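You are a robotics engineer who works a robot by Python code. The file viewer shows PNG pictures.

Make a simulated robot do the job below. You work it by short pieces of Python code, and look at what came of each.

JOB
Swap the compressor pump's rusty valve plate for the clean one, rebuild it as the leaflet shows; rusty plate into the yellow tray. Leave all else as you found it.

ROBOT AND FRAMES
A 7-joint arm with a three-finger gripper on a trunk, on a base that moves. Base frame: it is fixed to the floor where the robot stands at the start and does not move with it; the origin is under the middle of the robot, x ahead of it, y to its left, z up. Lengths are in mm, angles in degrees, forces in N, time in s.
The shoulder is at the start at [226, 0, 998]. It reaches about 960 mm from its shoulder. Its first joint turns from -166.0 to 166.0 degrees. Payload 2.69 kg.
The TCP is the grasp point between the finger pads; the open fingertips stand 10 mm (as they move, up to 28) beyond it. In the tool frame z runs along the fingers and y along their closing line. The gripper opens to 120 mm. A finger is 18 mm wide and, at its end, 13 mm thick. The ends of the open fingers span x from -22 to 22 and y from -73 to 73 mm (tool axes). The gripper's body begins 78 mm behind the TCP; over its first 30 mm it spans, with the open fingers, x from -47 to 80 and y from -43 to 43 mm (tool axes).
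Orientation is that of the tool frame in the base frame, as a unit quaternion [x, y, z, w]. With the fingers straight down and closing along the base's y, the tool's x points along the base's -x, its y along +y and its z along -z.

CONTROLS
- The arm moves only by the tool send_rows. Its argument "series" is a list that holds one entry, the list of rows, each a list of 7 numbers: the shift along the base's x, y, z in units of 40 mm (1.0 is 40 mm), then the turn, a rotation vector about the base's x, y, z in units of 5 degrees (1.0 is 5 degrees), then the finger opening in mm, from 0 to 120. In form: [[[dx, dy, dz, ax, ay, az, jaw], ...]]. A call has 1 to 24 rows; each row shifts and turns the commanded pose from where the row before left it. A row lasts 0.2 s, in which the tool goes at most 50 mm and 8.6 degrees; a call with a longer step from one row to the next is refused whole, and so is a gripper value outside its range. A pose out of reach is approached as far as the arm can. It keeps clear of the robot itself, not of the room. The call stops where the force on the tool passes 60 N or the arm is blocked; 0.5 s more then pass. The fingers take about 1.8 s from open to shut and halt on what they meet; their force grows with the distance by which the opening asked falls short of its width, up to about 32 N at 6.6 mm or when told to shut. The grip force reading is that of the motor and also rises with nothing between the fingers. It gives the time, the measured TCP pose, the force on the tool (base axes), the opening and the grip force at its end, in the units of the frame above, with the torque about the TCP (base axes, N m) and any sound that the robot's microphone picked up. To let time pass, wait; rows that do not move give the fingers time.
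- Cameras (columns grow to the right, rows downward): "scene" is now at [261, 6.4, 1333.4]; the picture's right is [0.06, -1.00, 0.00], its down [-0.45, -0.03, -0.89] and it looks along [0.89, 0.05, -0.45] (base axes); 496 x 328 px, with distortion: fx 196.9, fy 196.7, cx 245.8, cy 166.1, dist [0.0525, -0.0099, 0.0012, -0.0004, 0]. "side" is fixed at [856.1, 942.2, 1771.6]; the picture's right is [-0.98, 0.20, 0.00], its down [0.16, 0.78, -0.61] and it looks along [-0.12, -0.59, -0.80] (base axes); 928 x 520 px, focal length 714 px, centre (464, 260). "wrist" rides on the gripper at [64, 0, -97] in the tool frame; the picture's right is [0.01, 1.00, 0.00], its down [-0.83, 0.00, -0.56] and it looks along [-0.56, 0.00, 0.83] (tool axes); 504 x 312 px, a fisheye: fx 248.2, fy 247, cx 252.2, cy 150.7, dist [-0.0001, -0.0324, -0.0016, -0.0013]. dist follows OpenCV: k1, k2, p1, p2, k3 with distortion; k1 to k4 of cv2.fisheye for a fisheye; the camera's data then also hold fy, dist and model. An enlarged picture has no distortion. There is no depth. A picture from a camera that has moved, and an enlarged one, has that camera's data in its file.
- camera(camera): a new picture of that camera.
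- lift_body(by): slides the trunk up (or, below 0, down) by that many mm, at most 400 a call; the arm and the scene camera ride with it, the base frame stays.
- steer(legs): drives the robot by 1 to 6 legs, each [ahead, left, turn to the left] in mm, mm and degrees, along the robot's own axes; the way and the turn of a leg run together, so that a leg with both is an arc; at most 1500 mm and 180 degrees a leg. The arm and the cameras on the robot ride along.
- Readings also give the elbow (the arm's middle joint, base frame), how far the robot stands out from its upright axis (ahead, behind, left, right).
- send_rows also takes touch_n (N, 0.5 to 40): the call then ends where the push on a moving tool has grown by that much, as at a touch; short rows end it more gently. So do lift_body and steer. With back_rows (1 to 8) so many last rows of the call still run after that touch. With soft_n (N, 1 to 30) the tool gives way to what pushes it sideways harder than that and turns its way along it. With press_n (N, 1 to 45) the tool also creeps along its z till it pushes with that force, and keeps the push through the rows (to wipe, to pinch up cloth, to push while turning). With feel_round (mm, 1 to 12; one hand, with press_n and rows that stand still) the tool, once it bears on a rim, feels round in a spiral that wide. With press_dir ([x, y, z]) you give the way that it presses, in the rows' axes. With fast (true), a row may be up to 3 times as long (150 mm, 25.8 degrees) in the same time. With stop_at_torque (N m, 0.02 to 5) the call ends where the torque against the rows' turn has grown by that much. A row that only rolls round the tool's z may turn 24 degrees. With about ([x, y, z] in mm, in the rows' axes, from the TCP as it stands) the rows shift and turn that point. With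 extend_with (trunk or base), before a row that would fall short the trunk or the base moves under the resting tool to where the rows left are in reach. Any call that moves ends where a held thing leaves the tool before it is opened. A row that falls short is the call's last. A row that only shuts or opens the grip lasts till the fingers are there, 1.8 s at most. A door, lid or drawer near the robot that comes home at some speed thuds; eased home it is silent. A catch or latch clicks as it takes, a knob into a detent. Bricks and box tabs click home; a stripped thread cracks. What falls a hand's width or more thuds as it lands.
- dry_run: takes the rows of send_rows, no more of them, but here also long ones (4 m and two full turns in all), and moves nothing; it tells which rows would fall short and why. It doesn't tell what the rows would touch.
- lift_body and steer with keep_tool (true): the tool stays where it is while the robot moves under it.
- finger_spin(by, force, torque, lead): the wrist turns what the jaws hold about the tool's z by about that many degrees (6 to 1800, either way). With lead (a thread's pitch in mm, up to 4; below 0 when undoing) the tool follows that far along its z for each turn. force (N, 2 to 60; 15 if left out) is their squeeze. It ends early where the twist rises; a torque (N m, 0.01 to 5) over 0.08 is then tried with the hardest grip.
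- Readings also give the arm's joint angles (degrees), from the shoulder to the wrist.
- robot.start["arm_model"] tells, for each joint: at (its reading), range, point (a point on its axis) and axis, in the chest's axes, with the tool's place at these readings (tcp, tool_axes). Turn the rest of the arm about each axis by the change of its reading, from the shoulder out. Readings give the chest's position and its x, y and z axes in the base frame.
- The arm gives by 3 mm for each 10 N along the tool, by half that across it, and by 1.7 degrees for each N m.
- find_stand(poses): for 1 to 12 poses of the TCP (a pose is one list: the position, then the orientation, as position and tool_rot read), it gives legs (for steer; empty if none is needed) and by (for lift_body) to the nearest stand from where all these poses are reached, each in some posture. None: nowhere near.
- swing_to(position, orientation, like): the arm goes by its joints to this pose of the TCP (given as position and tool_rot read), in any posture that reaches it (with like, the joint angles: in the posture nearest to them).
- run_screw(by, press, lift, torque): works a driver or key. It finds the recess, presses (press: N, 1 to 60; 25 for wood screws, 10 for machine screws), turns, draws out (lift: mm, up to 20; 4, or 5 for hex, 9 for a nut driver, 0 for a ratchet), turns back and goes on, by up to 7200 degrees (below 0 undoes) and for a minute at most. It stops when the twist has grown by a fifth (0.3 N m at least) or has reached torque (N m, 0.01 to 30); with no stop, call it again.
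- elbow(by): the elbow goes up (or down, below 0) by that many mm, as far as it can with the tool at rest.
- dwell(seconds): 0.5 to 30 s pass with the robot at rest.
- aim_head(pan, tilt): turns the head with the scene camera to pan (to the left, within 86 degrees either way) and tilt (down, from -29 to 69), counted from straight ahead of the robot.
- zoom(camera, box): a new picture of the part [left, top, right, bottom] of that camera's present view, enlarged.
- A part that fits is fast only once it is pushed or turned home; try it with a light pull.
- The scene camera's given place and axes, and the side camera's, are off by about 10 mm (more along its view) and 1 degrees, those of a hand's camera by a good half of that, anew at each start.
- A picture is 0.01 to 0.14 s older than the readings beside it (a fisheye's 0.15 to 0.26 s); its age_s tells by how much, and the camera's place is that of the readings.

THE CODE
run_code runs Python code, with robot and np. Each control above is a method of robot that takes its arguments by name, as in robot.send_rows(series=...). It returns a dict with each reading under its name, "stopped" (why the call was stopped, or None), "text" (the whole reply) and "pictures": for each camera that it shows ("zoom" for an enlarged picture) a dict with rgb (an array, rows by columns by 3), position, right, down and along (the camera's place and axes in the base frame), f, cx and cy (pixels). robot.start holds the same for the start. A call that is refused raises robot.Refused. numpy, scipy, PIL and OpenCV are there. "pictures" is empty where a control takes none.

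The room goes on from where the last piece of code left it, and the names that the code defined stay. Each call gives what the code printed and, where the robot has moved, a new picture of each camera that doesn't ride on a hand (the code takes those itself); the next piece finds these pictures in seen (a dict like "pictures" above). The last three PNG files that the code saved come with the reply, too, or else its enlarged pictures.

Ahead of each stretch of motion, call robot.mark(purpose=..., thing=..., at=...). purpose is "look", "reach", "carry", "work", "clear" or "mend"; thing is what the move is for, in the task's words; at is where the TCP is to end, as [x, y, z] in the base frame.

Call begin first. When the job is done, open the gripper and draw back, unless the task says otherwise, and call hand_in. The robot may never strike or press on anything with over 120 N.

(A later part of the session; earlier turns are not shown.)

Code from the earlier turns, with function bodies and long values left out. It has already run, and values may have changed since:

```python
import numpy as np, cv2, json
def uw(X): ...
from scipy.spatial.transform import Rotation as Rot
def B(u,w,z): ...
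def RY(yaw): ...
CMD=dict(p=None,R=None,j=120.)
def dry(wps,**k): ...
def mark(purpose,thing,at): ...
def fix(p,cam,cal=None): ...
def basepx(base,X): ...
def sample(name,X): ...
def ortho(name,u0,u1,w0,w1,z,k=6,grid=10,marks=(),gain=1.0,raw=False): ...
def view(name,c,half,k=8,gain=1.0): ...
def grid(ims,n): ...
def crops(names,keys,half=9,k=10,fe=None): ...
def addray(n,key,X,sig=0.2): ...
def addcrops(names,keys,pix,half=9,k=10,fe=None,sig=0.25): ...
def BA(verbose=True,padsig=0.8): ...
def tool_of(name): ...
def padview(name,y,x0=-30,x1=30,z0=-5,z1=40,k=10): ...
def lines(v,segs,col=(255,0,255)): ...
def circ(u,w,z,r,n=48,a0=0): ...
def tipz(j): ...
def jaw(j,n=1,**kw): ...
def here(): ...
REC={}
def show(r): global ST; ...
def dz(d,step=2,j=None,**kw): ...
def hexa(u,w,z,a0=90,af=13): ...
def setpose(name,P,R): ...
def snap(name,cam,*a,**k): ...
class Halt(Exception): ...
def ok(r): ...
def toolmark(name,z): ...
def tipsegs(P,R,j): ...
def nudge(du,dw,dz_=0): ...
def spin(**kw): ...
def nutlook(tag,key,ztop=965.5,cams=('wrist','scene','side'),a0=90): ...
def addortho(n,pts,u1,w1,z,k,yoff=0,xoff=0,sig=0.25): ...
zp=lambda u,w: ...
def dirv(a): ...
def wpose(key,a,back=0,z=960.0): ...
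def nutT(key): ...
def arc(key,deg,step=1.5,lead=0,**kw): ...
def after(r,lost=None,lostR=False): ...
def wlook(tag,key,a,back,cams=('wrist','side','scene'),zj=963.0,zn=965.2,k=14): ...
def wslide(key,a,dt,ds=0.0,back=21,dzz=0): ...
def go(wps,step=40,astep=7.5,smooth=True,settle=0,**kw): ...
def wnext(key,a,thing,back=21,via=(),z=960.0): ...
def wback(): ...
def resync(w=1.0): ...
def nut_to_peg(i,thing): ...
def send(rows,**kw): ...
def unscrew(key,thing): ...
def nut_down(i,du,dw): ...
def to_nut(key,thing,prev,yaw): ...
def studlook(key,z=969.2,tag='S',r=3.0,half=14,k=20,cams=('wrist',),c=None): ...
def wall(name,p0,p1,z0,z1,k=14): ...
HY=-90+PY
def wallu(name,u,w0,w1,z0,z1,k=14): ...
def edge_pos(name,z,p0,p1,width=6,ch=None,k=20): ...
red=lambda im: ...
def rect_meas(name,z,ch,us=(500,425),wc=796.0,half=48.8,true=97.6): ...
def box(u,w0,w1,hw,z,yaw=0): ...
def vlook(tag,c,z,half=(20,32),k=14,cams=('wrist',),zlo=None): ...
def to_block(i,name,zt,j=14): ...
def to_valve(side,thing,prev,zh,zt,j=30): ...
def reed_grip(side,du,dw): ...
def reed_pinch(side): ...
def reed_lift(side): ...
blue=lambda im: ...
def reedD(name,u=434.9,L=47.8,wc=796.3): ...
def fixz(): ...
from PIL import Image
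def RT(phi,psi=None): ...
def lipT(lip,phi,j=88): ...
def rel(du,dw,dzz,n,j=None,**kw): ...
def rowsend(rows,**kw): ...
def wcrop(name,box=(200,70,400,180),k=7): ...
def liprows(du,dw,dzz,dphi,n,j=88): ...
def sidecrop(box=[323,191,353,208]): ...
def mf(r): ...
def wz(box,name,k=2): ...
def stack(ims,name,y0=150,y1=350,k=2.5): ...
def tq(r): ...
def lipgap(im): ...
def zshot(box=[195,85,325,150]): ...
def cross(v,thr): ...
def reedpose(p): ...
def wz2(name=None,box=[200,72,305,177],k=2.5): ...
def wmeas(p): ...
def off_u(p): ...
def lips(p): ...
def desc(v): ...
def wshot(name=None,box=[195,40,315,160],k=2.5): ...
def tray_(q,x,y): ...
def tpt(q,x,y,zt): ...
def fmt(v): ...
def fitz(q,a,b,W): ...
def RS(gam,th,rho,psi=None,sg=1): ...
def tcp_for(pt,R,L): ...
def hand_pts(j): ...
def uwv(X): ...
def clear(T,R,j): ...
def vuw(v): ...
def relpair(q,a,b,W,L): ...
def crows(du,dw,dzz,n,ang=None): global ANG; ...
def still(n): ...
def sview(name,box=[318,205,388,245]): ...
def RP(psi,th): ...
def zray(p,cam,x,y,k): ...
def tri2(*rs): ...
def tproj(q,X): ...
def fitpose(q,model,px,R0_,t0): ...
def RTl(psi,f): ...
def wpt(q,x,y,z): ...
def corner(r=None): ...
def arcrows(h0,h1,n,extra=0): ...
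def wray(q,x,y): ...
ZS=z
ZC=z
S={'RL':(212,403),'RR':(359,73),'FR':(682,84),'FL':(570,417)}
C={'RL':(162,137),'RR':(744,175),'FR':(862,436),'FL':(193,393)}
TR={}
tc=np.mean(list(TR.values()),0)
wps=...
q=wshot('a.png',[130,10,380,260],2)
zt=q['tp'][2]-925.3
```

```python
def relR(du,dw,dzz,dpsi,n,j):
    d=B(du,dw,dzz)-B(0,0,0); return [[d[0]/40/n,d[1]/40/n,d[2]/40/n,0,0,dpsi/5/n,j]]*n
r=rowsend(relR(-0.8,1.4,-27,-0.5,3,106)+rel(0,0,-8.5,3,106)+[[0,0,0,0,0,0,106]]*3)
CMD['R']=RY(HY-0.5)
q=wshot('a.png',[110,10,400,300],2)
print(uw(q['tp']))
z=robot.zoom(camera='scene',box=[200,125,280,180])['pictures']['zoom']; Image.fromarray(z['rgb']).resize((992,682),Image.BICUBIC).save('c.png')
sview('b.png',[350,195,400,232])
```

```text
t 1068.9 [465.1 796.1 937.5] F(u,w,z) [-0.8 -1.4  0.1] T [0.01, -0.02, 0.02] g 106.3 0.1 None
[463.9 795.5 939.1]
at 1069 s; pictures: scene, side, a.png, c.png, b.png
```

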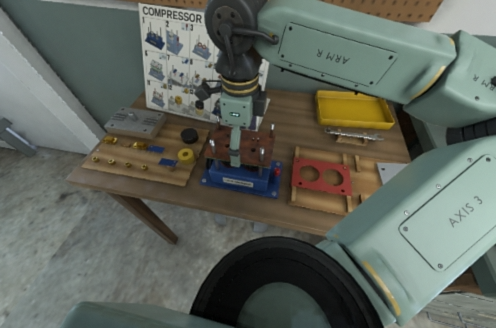

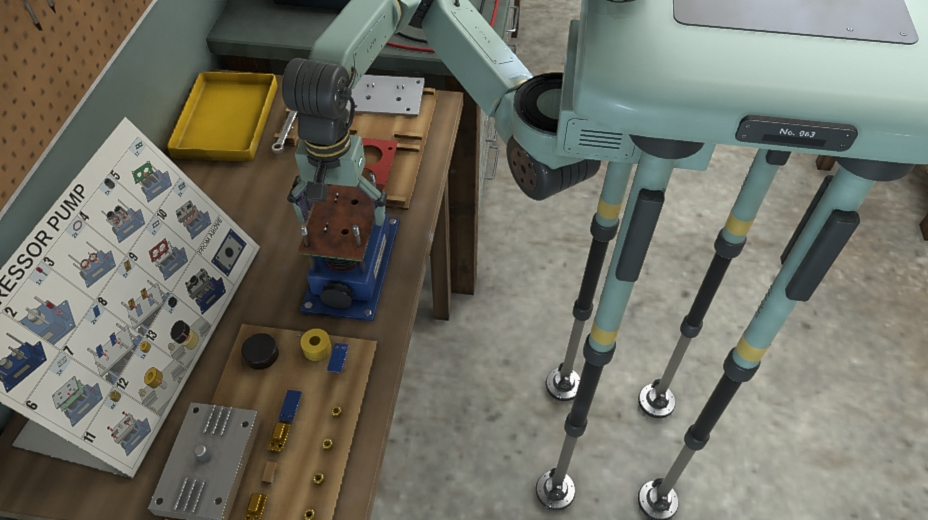

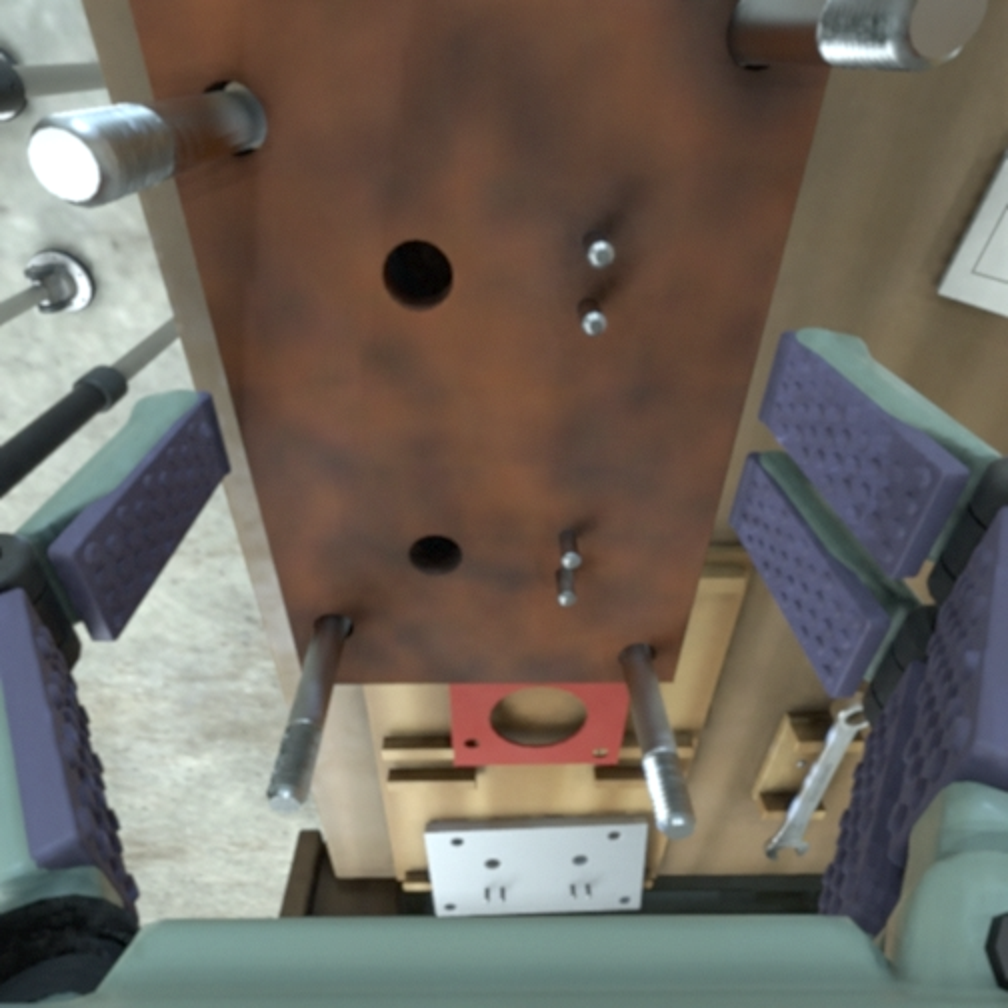

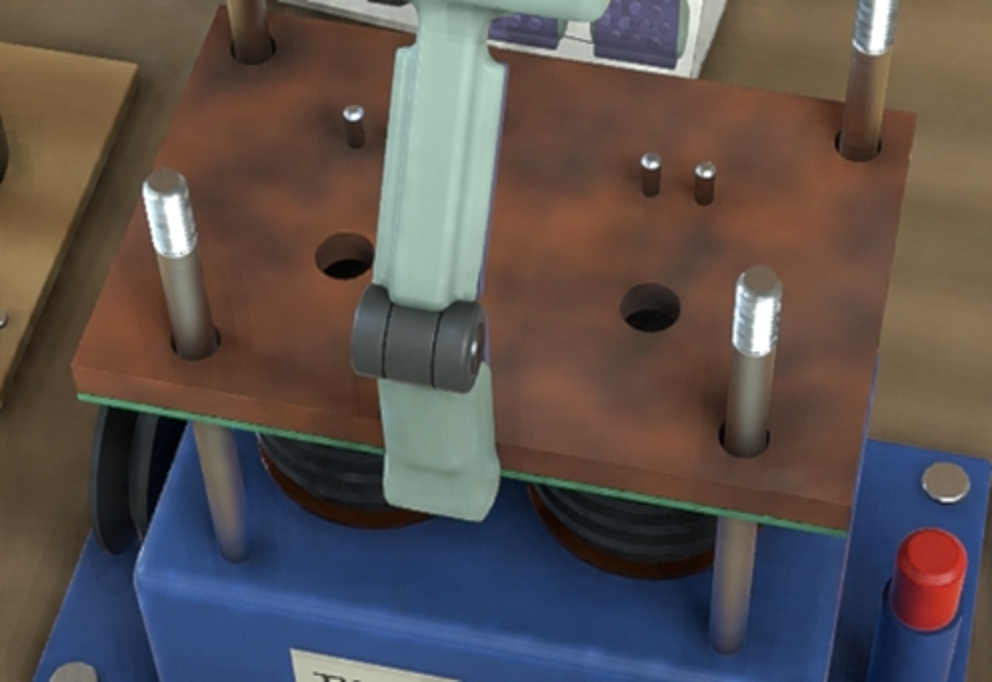

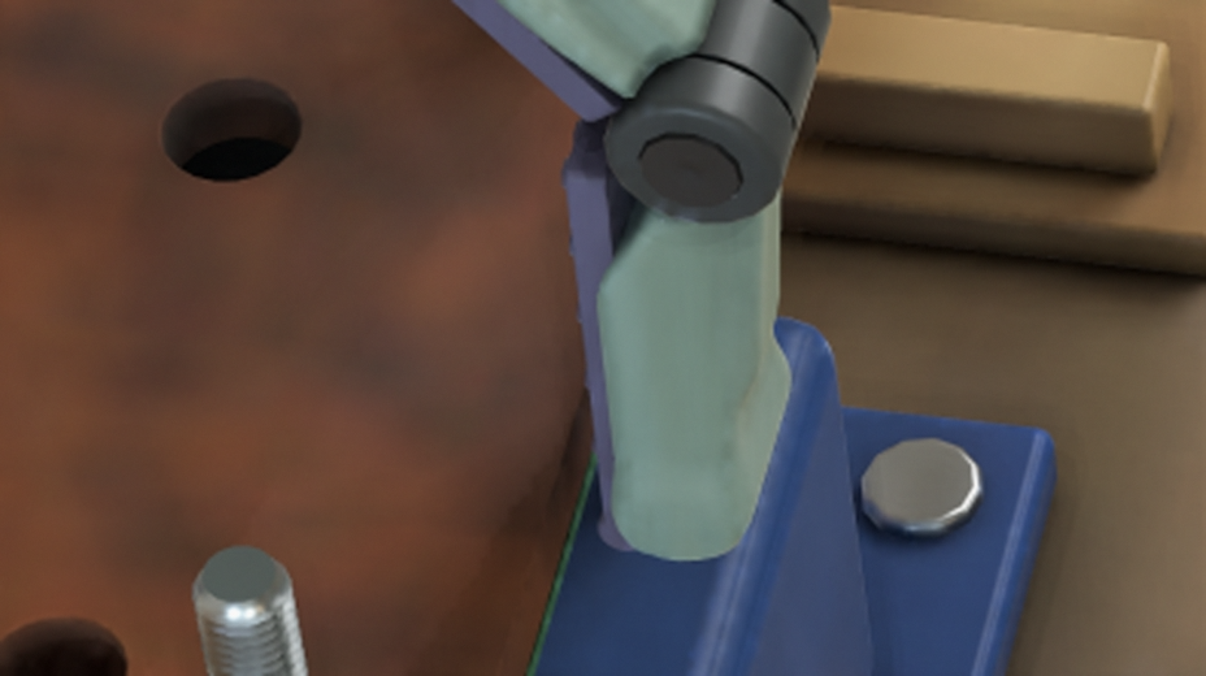

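```python
zp=fitz(q,(601,253),(567,599),72.8); print('pin tops z_t',zp,'-> plate top',zp+10)
for zt in (13,14,15):
    f1=tpt(q,232,400,zt); f2=tpt(q,295,650,zt); f0=tpt(q,135,5,zt); r0=tpt(q,830,70,zt); r1=tpt(q,745,400,zt); r2=tpt(q,675,682,zt)
    print(zt,fmt(f0),fmt(f1),fmt(f2),fmt(r0),fmt(r1),fmt(r2),'W',r1[1]-f1[1])
print([round(tipz(j),1) for j in (98.4,106.3)])
print(fmt(tpt(q,210,394,tipz(106.3))),fmt(tpt(q,228,470,tipz(106.3))),fmt(tpt(q,782,335,tipz(106.3))),fmt(tpt(q,731,522,tipz(106.3))))
```

```text
pin tops z_t 4.745520298277198 -> plate top 14.745520298277198
13 [67.75, -48.18, 13.00] [8.63, -48.24, 13.00] [-60.69, -47.92, 13.00] [61.17, 48.23, 13.00] [8.91, 48.48, 13.00] [-73.47, 49.56, 13.00] W 96.72125270233676
14 [67.80, -48.61, 14.00] [8.12, -48.68, 14.00] [-61.84, -48.35, 14.00] [61.16, 48.70, 14.00] [8.41, 48.95, 14.00] [-74.74, 50.04, 14.00] W 97.62850555028814
15 [67.85, -49.05, 15.00] [7.62, -49.12, 15.00] [-63.00, -48.79, 15.00] [61.14, 49.17, 15.00] [7.90, 49.42, 15.00] [-76.02, 50.52, 15.00] W 98.53575839823951
[np.float64(18.6), np.float64(15.9)]
[8.45, -53.41, 15.86] [-8.92, -53.88, 15.86] [20.67, 53.48, 15.86] [-22.50, 53.84, 15.86]
at 1069 s; pictures: none, as the robot has not moved
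```

```python
r=rowsend([[0,0,0,0,0,0,88]]*4); print(mf(r))
mark('carry','rusty valve plate',(464.5,796,1020))
r=rowsend(rel(0,0,7,4,88)+[[0,0,0,0,0,0,88]]*3,soft_n=3); print(mf(r))
z=robot.zoom(camera='scene',box=[200,125,280,180])['pictures']['zoom']; Image.fromarray(z['rgb']).resize((992,682),Image.BICUBIC).save('c.png')
sview('b.png',[285,190,405,270])
```

```text
t 1070.3 [465.1 796.2 937.6] F(u,w,z) [-0.2  1.6  0. ] T [0.02, 0.0, 0.01] g 98.2 30.0 None
[0.  0.5 0.2]
t 1071.9 [464.9 796.  937.6] F(u,w,z) [ 0.3 -0.5 -5.9] T [-0.07, -0.02, -0.02] g 98.2 30.8 None
[-0.2  0.2 -8.4]
at 1072 s; pictures: scene, side, c.png, b.png
```

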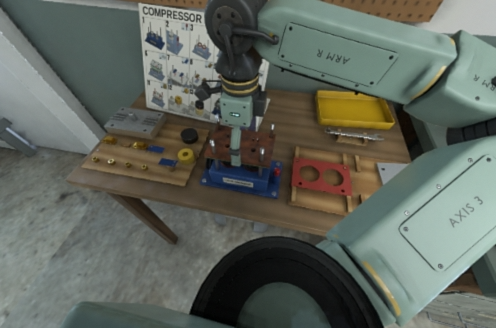

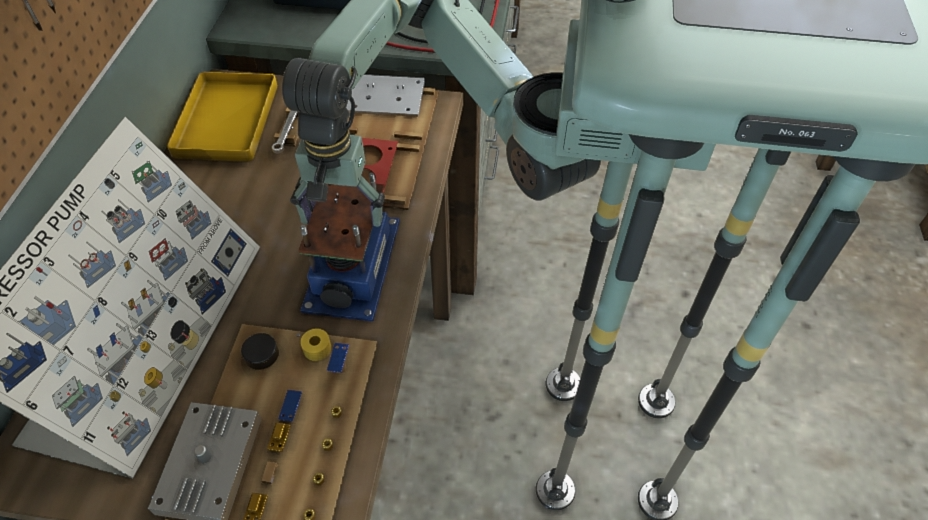

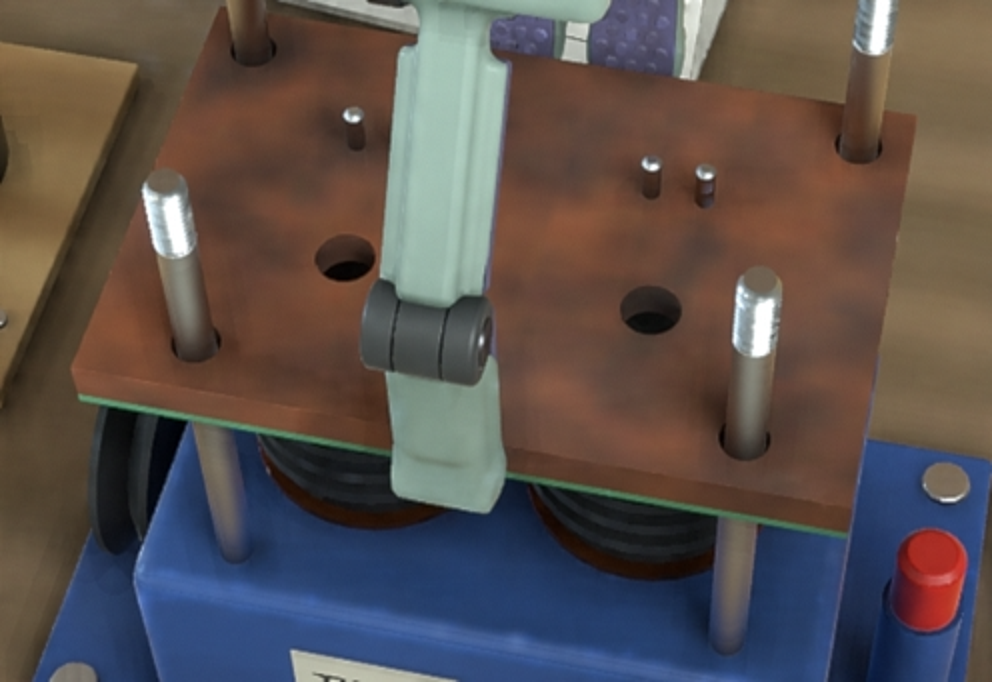

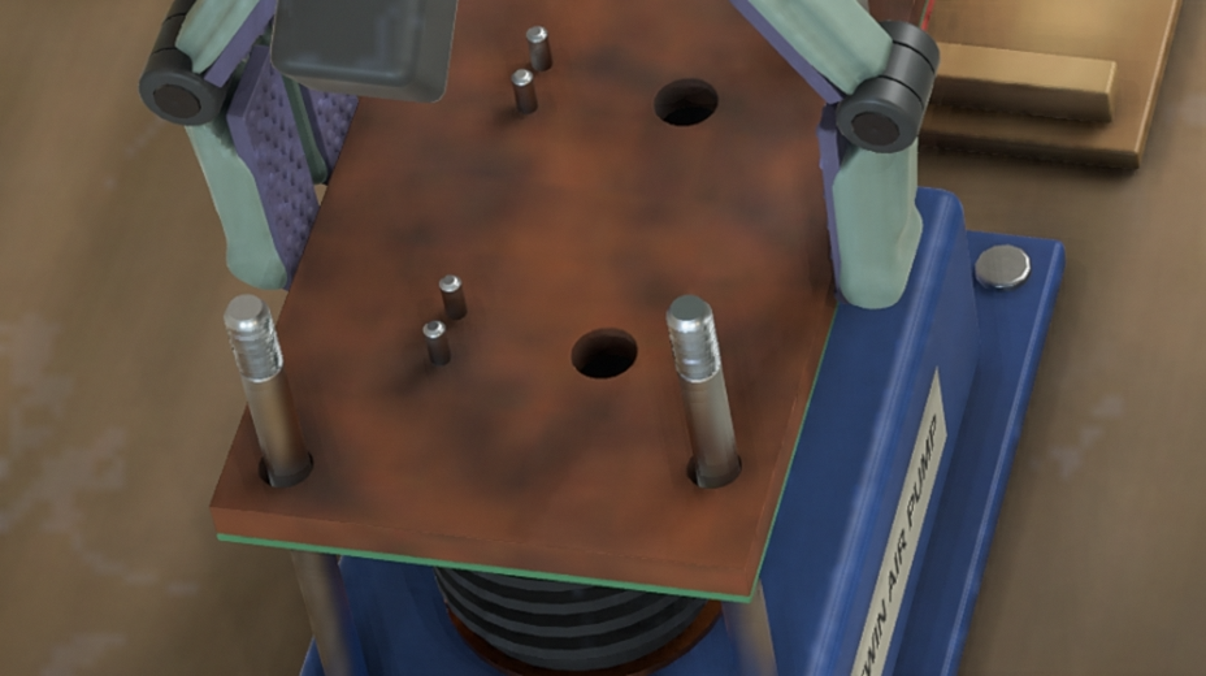

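```python
r=rowsend(rel(0,0,9,4,88)+[[0,0,0,0,0,0,88]]*3); print(mf(r))
z=robot.zoom(camera='scene',box=[200,125,280,180])['pictures']['zoom']; Image.fromarray(z['rgb']).resize((992,682),Image.BICUBIC).save('c.png')
sview('b.png',[285,190,405,270])
```

```text
t 1073.5 [464.4 798.1 946.2] F(u,w,z) [-1.  -1.1 -8.2] T [0.01, 0.03, 0.03] g 98.2 30.1 None
[-0.4 -1.2 -8.4]
at 1074 s; pictures: scene, side, c.png, b.png
```

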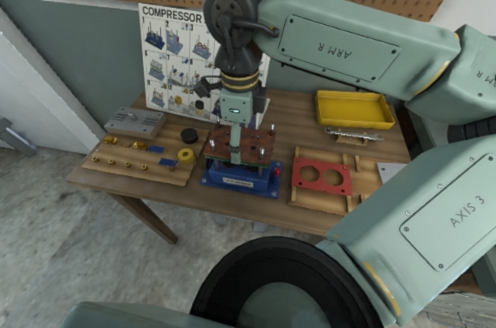

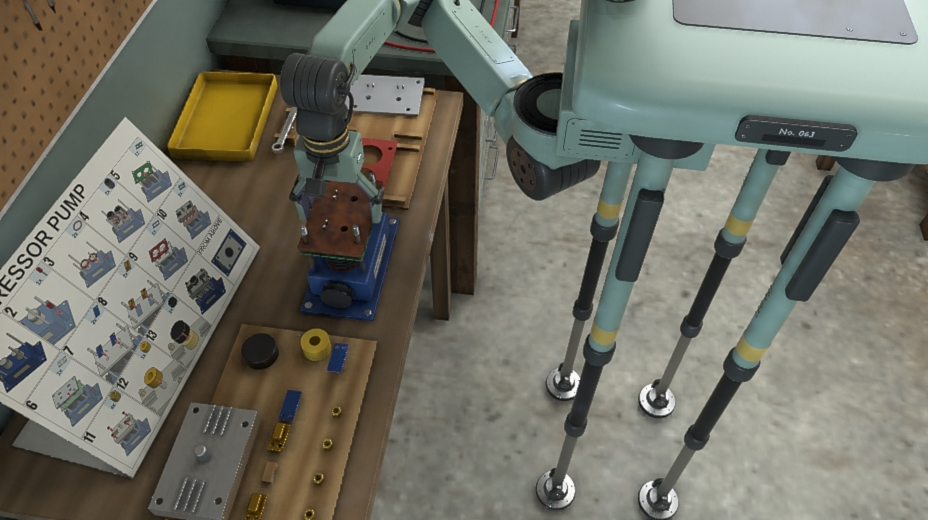

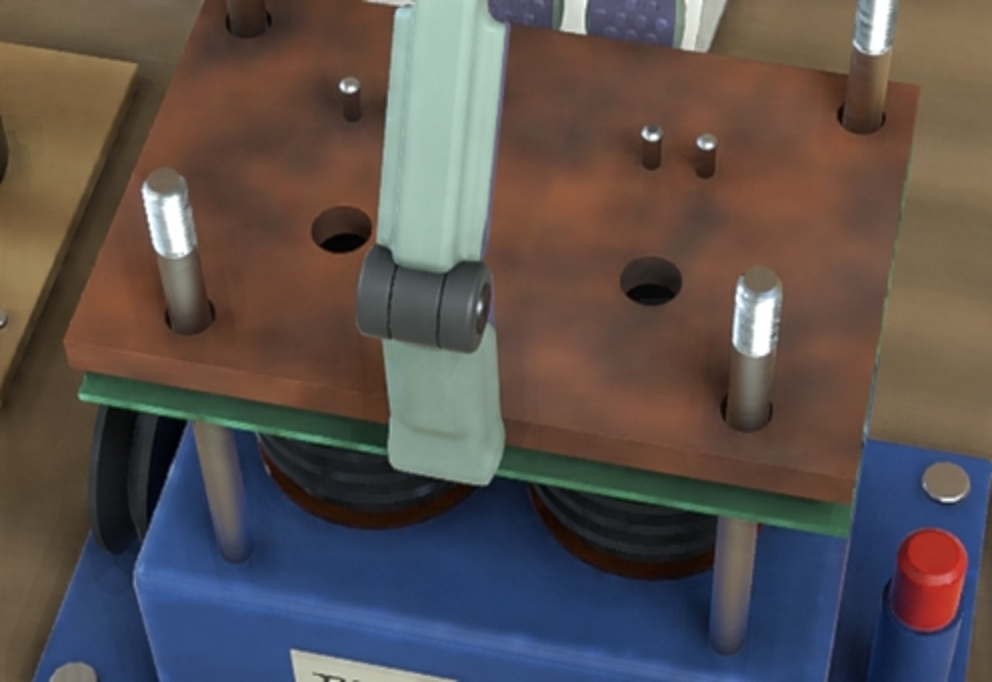

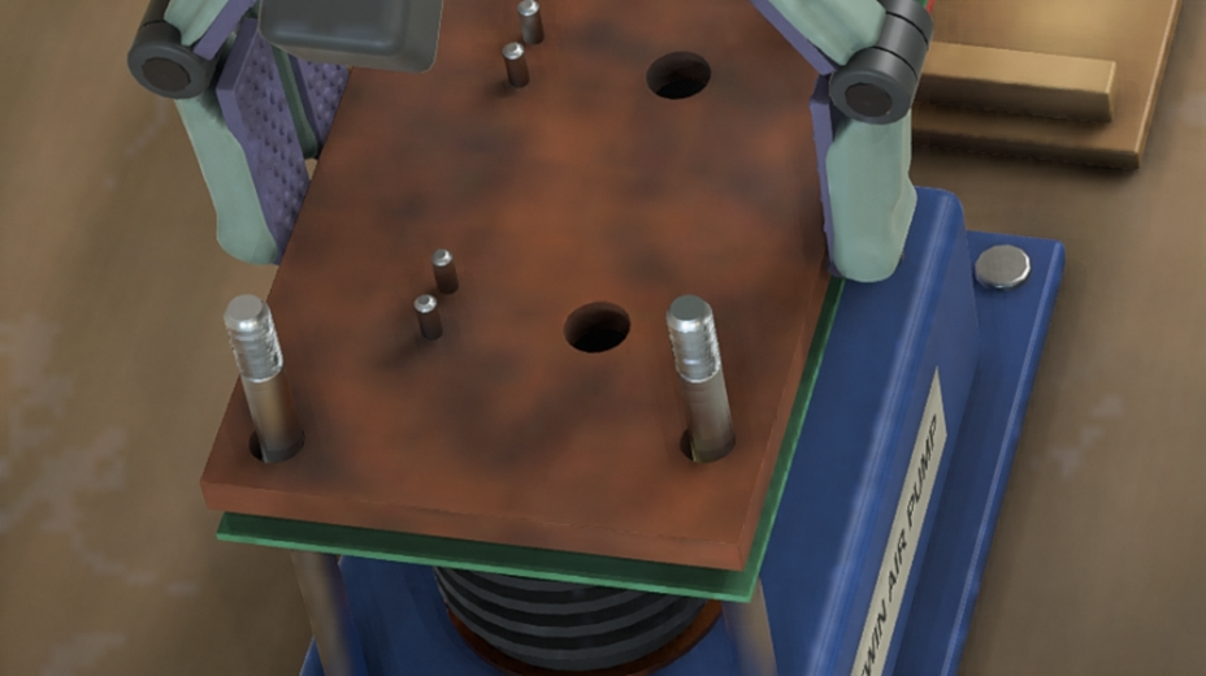

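```python
r=rowsend(rel(0.3,-0.6,12,2,88)+rel(0,0,46,5,88),touch_n=14)
if not r['stopped']:
    CMD['R']=RY(HY-0.5); CMD['j']=88
    mark('carry','rusty valve plate',(145.5,1130,826))
    wps=[((440,800,1016),RY(HY),88,20),((240,875,990),RY(-88),88,34),((160,1060,915),RY(-86),88,34),((146,1124,885),RY(-85.5),88,24),((145.5,1129,862),RY(-85.5),88,12)]
    r=go(wps,settle=3)
    q=wshot('a.png',[60,0,440,312],2)
    print(uw(q['tp']))
    sview('b.png',[150,40,310,175])
```

```text
t 1076.1 [465.  795.1 996.3] F(u,w,z) [ 1.1  0.7 -0.6] T [0.0, 0.03, -0.02] g 88.4 0.1 stopped in row 7: the held thing left the tool; the commanded pose is now the measured one
at 1076 s; pictures: scene, side
```

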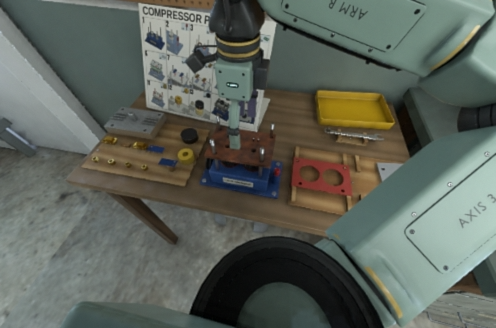

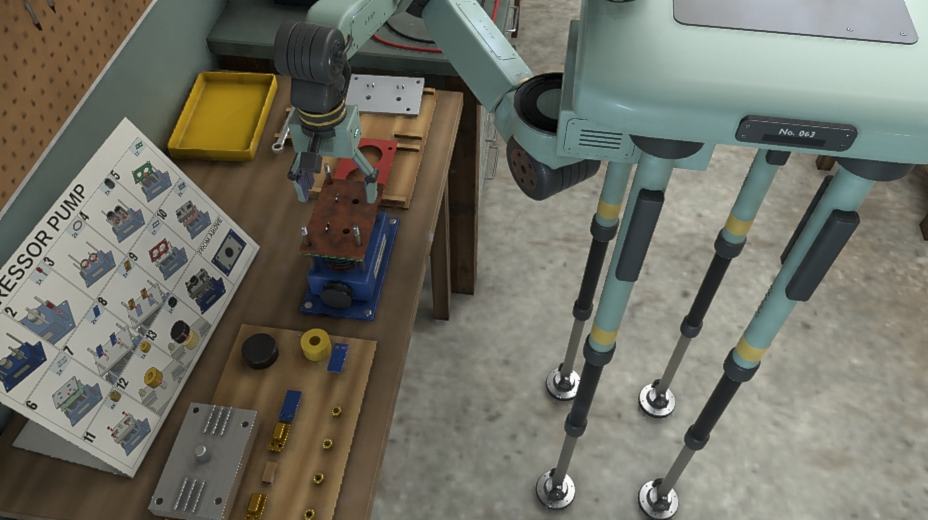

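```python
print(r['text'])
z=robot.zoom(camera='scene',box=[200,125,280,180])['pictures']['zoom']; Image.fromarray(z['rgb']).resize((992,682),Image.BICUBIC).save('c.png')
sview('b.png',[285,170,405,270])
q=wshot('a.png',[130,10,380,260],2)
```

```text
time_s: 1076.1
position: [902.5, 184.0, 996.3]
tool_rot: [0.818, 0.576, 0.0, 0.0]
wrist_force: [1.0, 0.8, -0.6]
torque: [0.0, 0.03, -0.02]
grip_width: 88.4
grip_force: 0.1
joint angles: [49.5, 108.9, -59.6, 123.5, -56.8, 102.7, -6.8]
elbow: [721.8, -116.4, 1132.1]
joints allow a turn about the tool's z of: [190.0, -170.0]
trunk travel left (down, up): [-576.0, 37.0]
robot x, y, heading: [360.0, 262.3, -19.3]
stands out: [604.0, 306.0, 306.0, 306.0]
chest position: [479.7, 221.7, 998.4]
chest axes: [[0.943, -0.3329, -0.0002], [0.3329, 0.943, 0.0], [0.0001, -0.0001, 1.0]]
head pan, tilt: [13.9, 55.1]
stopped in row 7: the held thing left the tool; the commanded pose is now the measured one
at 1076 s; pictures: c.png, b.png, a.png
```

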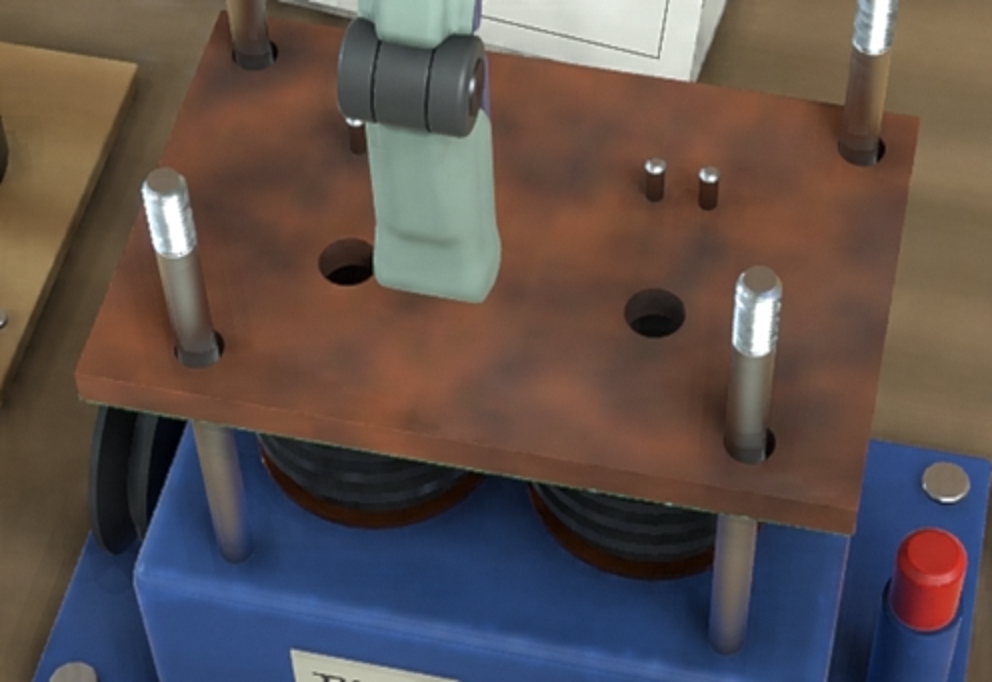

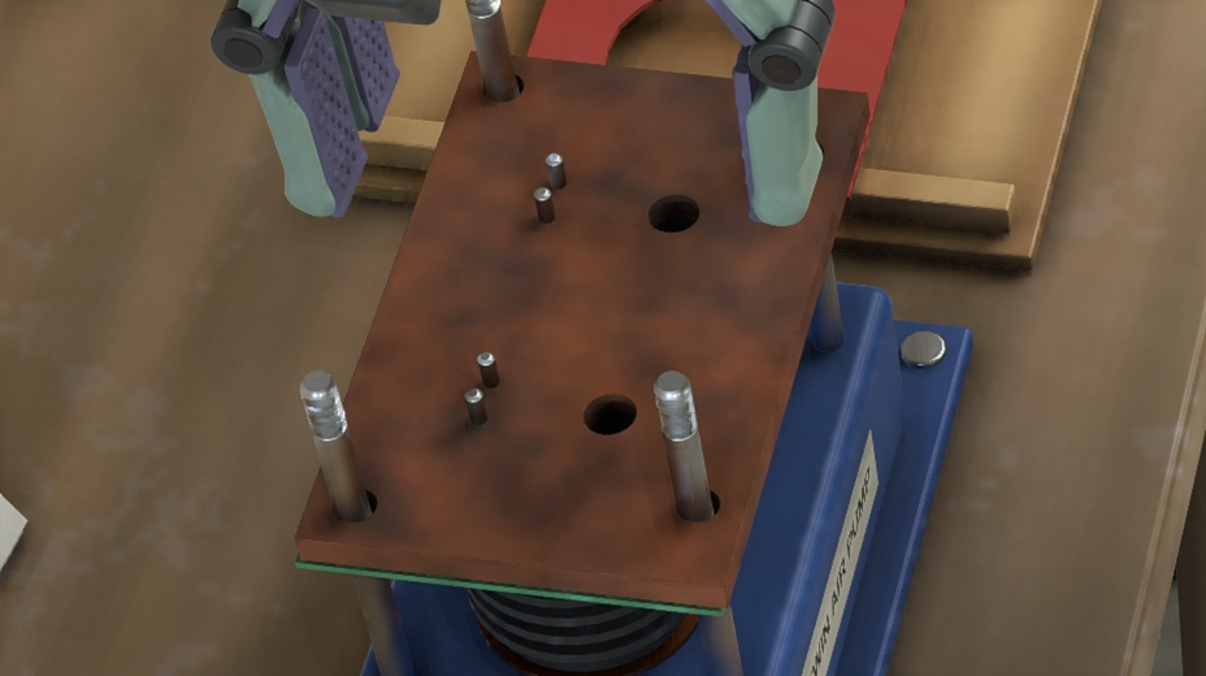

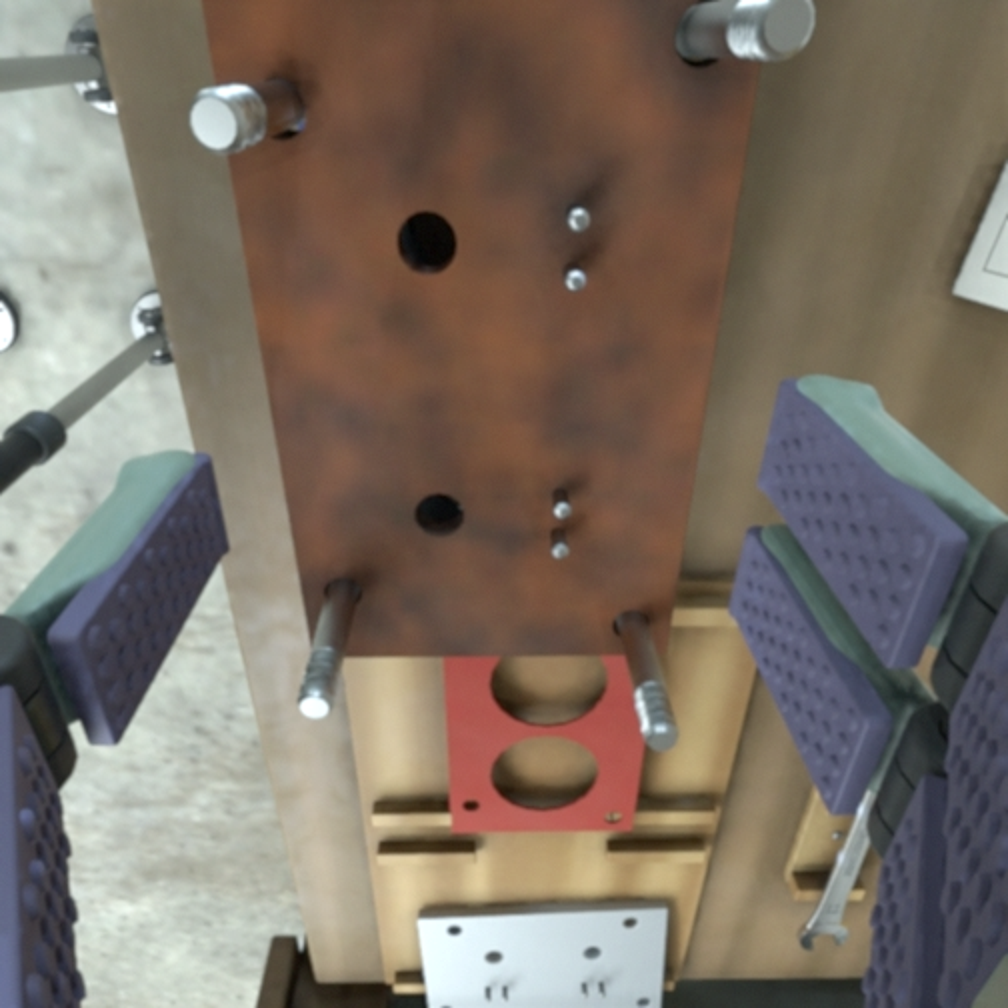

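```python
SM=np.array([[54.1,-38.1,0],[-54.1,-38.1,0],[64.8,38.1,0],[-64.8,38.1,0]])
px=[(213,121),(314,707),(788,26),(660,733)]
Rf,tf,e=fitpose(q,SM,px,Rot.identity(),[0,0,27]); print(Rf.as_rotvec(degrees=True),tf,e)
zs=q['tp'][2]-969.2
P=[tpt(q,x,y,zs) for x,y in px]; print(zs,[fmt(p) for p in P], np.mean(P,0))
zp=fitz(q,(579,218),(560,550),72.8); print('pins z',zp)
Pp=[tpt(q,x,y,zp) for x,y in [(579,218),(575,280),(562,510),(560,550)]]; print([fmt(p) for p in Pp],np.mean(Pp,0))
zt=zp+10
print([fmt(tpt(q,x,y,zt)) for x,y in [(205,10),(260,350),(305,610),(759,70),(712,370),(667,656),(400,656)]])
```

```text
[ 1.7  0.6 -0.3] [ 0.2  1.1 30.9] 0.7867243857089079
25.81009464856504 ['[54.31, -36.34, 25.81]', '[-49.91, -35.30, 25.81]', '[65.08, 37.03, 25.81]', '[-57.49, 37.08, 25.81]'] [ 3.   0.6 25.8]
pins z 65.22893648133949
['[36.46, 17.18, 65.23]', '[25.39, 17.20, 65.23]', '[-25.47, 17.75, 65.23]', '[-36.33, 17.93, 65.23]'] [ 0.  17.5 65.2]
['[67.60, -49.02, 75.23]', '[8.18, -48.73, 75.23]', '[-61.45, -47.61, 75.23]', '[59.63, 49.14, 75.23]', '[4.20, 49.94, 75.23]', '[-77.27, 51.06, 75.23]', '[-77.25, -23.27, 75.23]']
at 1076 s; pictures: none, as the robot has not moved
```

```python
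mark('mend','rusty valve plate',(465,796,938))
r=rowsend(rel(0,0.3,-5,1,106)+rel(0,0.3,-42,3,106)+rel(0,0,-9,2,106)+[[0,0,0,0,0,0,106]]*3)
q=wshot('a.png',[110,10,400,300],2)
print(uw(q['tp']))
```

```text
t 1078.0 [466.6 795.7 939.3] F(u,w,z) [0.6 0.8 0. ] T [0.03, 0.0, 0.03] g 106.4 0.0 None
[465.  794.6 939.6]
at 1078 s; pictures: scene, side, a.png
```

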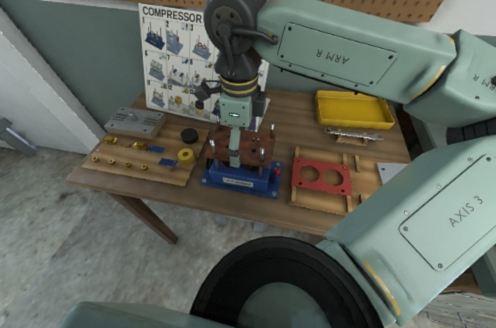

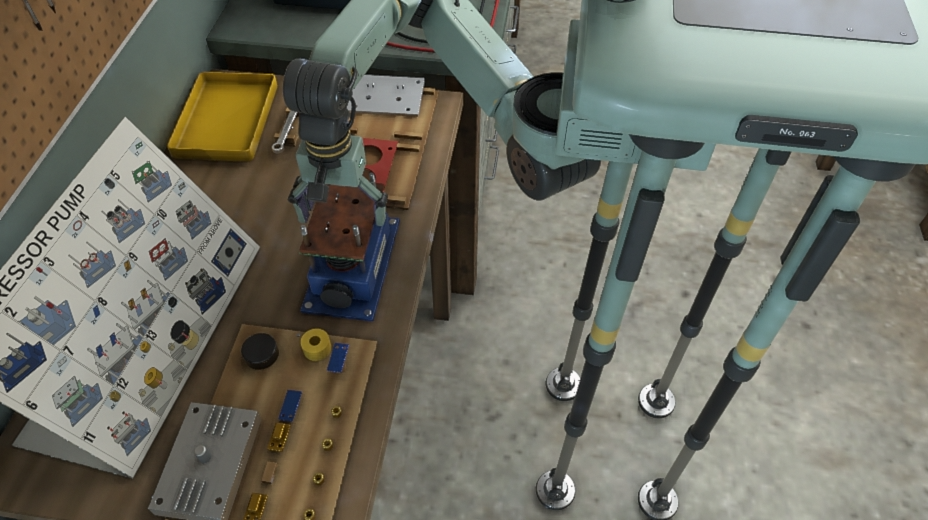

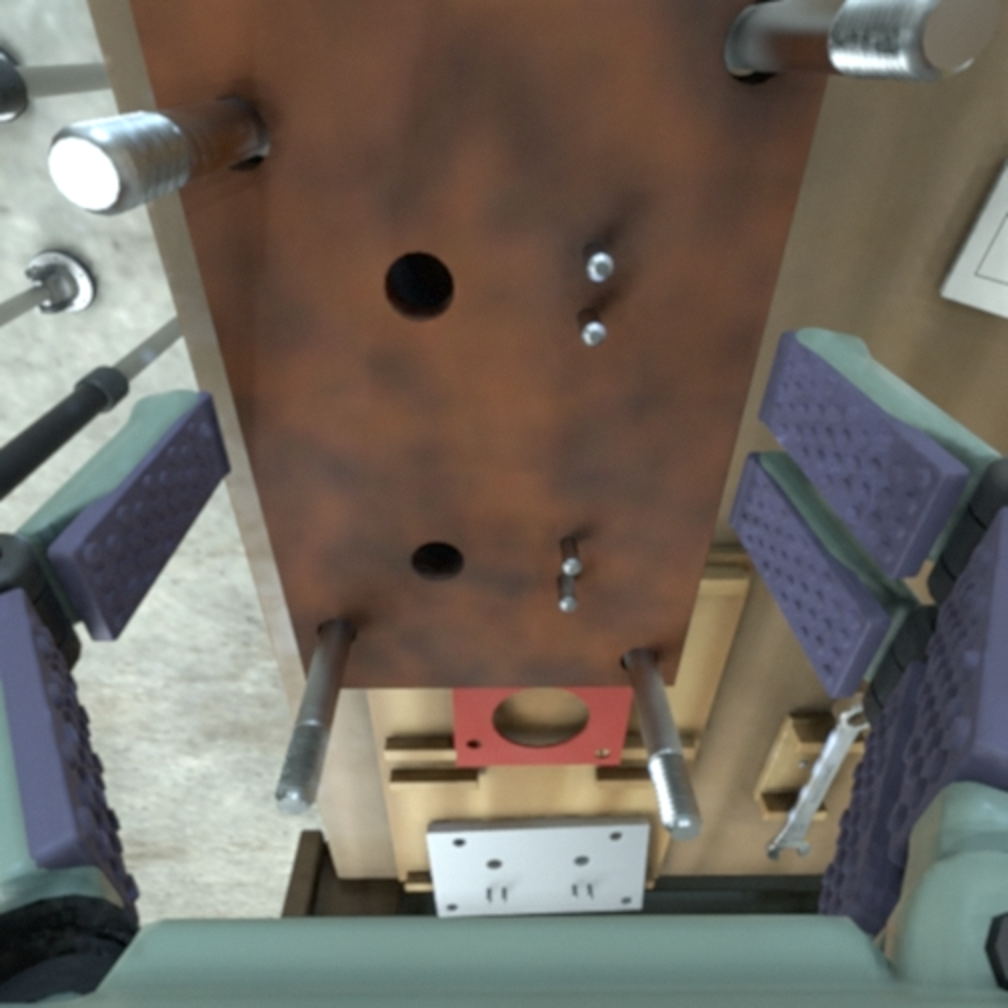

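```python
zp=fitz(q,(600,267),(568,604),72.8); print('pins z',zp)
Pp=[tpt(q,x,y,zp) for x,y in [(600,267),(593,333),(571,565),(568,604)]]; print([fmt(p) for p in Pp],np.mean(Pp,0))
zt=zp+10
print([fmt(tpt(q,x,y,zt)) for x,y in [(133,5),(232,395),(298,655),(826,80),(746,400),(678,687),(400,687)]])
print('ports',[fmt(tpt(q,x,y,zt)) for x,y in [(419,286),(437,561)]])
px=[(84,174),(292,800),(963,33),(686,824)]
zs=zt-43.9
P=[tpt(q,x,y,zs) for x,y in px]; print(zs,[fmt(p) for p in P], np.mean(P,0))
```

```text
pins z 5.524610712508418
['[35.48, 16.94, 5.52]', '[24.82, 16.93, 5.52]', '[-25.91, 17.42, 5.52]', '[-37.31, 17.68, 5.52]'] [-0.7 17.2  5.5]
['[67.87, -49.55, 15.52]', '[8.40, -49.11, 15.52]', '[-65.52, -48.55, 15.52]', '[59.90, 49.21, 15.52]', '[7.63, 49.86, 15.52]', '[-78.79, 51.96, 15.52]', '[-78.43, -23.28, 15.52]']
ports ['[29.37, -12.25, 15.52]', '[-33.58, -11.58, 15.52]']
-28.37538928749158 ['[53.00, -38.67, -28.38]', '[-55.04, -37.40, -28.38]', '[64.39, 39.50, -28.38]', '[-64.67, 39.67, -28.38]'] [ -0.6   0.8 -28.4]
at 1078 s; pictures: none, as the robot has not moved
```

```python
r=rowsend(rel(-2.0,0.5,-1.3,2,106)+[[0,0,0,0,0,0,0]]*3); print(mf(r))
qa=wshot('a.png',[170,40,340,210],2)
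mark('carry','rusty valve plate',(464.5,796,1020))
r=rowsend(rel(0,0,4,2,0)+rel(1.2,0.3,10,3,0)+[[0,0,0,0,0,0,0]]*3); print(mf(r))
q=wshot('b.png',[170,40,340,210],2)
z=robot.zoom(camera='scene',box=[200,120,280,175])['pictures']['zoom']; Image.fromarray(z['rgb']).resize((992,682),Image.BICUBIC).save('c.png')
```

```text
t 1079.5 [464.4 796.7 937.1] F(u,w,z) [0.2 0.6 1. ] T [-0.02, 0.01, -0.01] g 98.3 31.5 None
[-0.1  0.3  0.3]
t 1081.2 [465.3 797.2 951.2] F(u,w,z) [-0.5  0.8 -8.1] T [-0.03, 0.02, 0.05] g 98.3 31.3 None
[-0.2 -0.1 -8.3]
at 1081 s; pictures: scene, side, a.png, b.png, c.png
```

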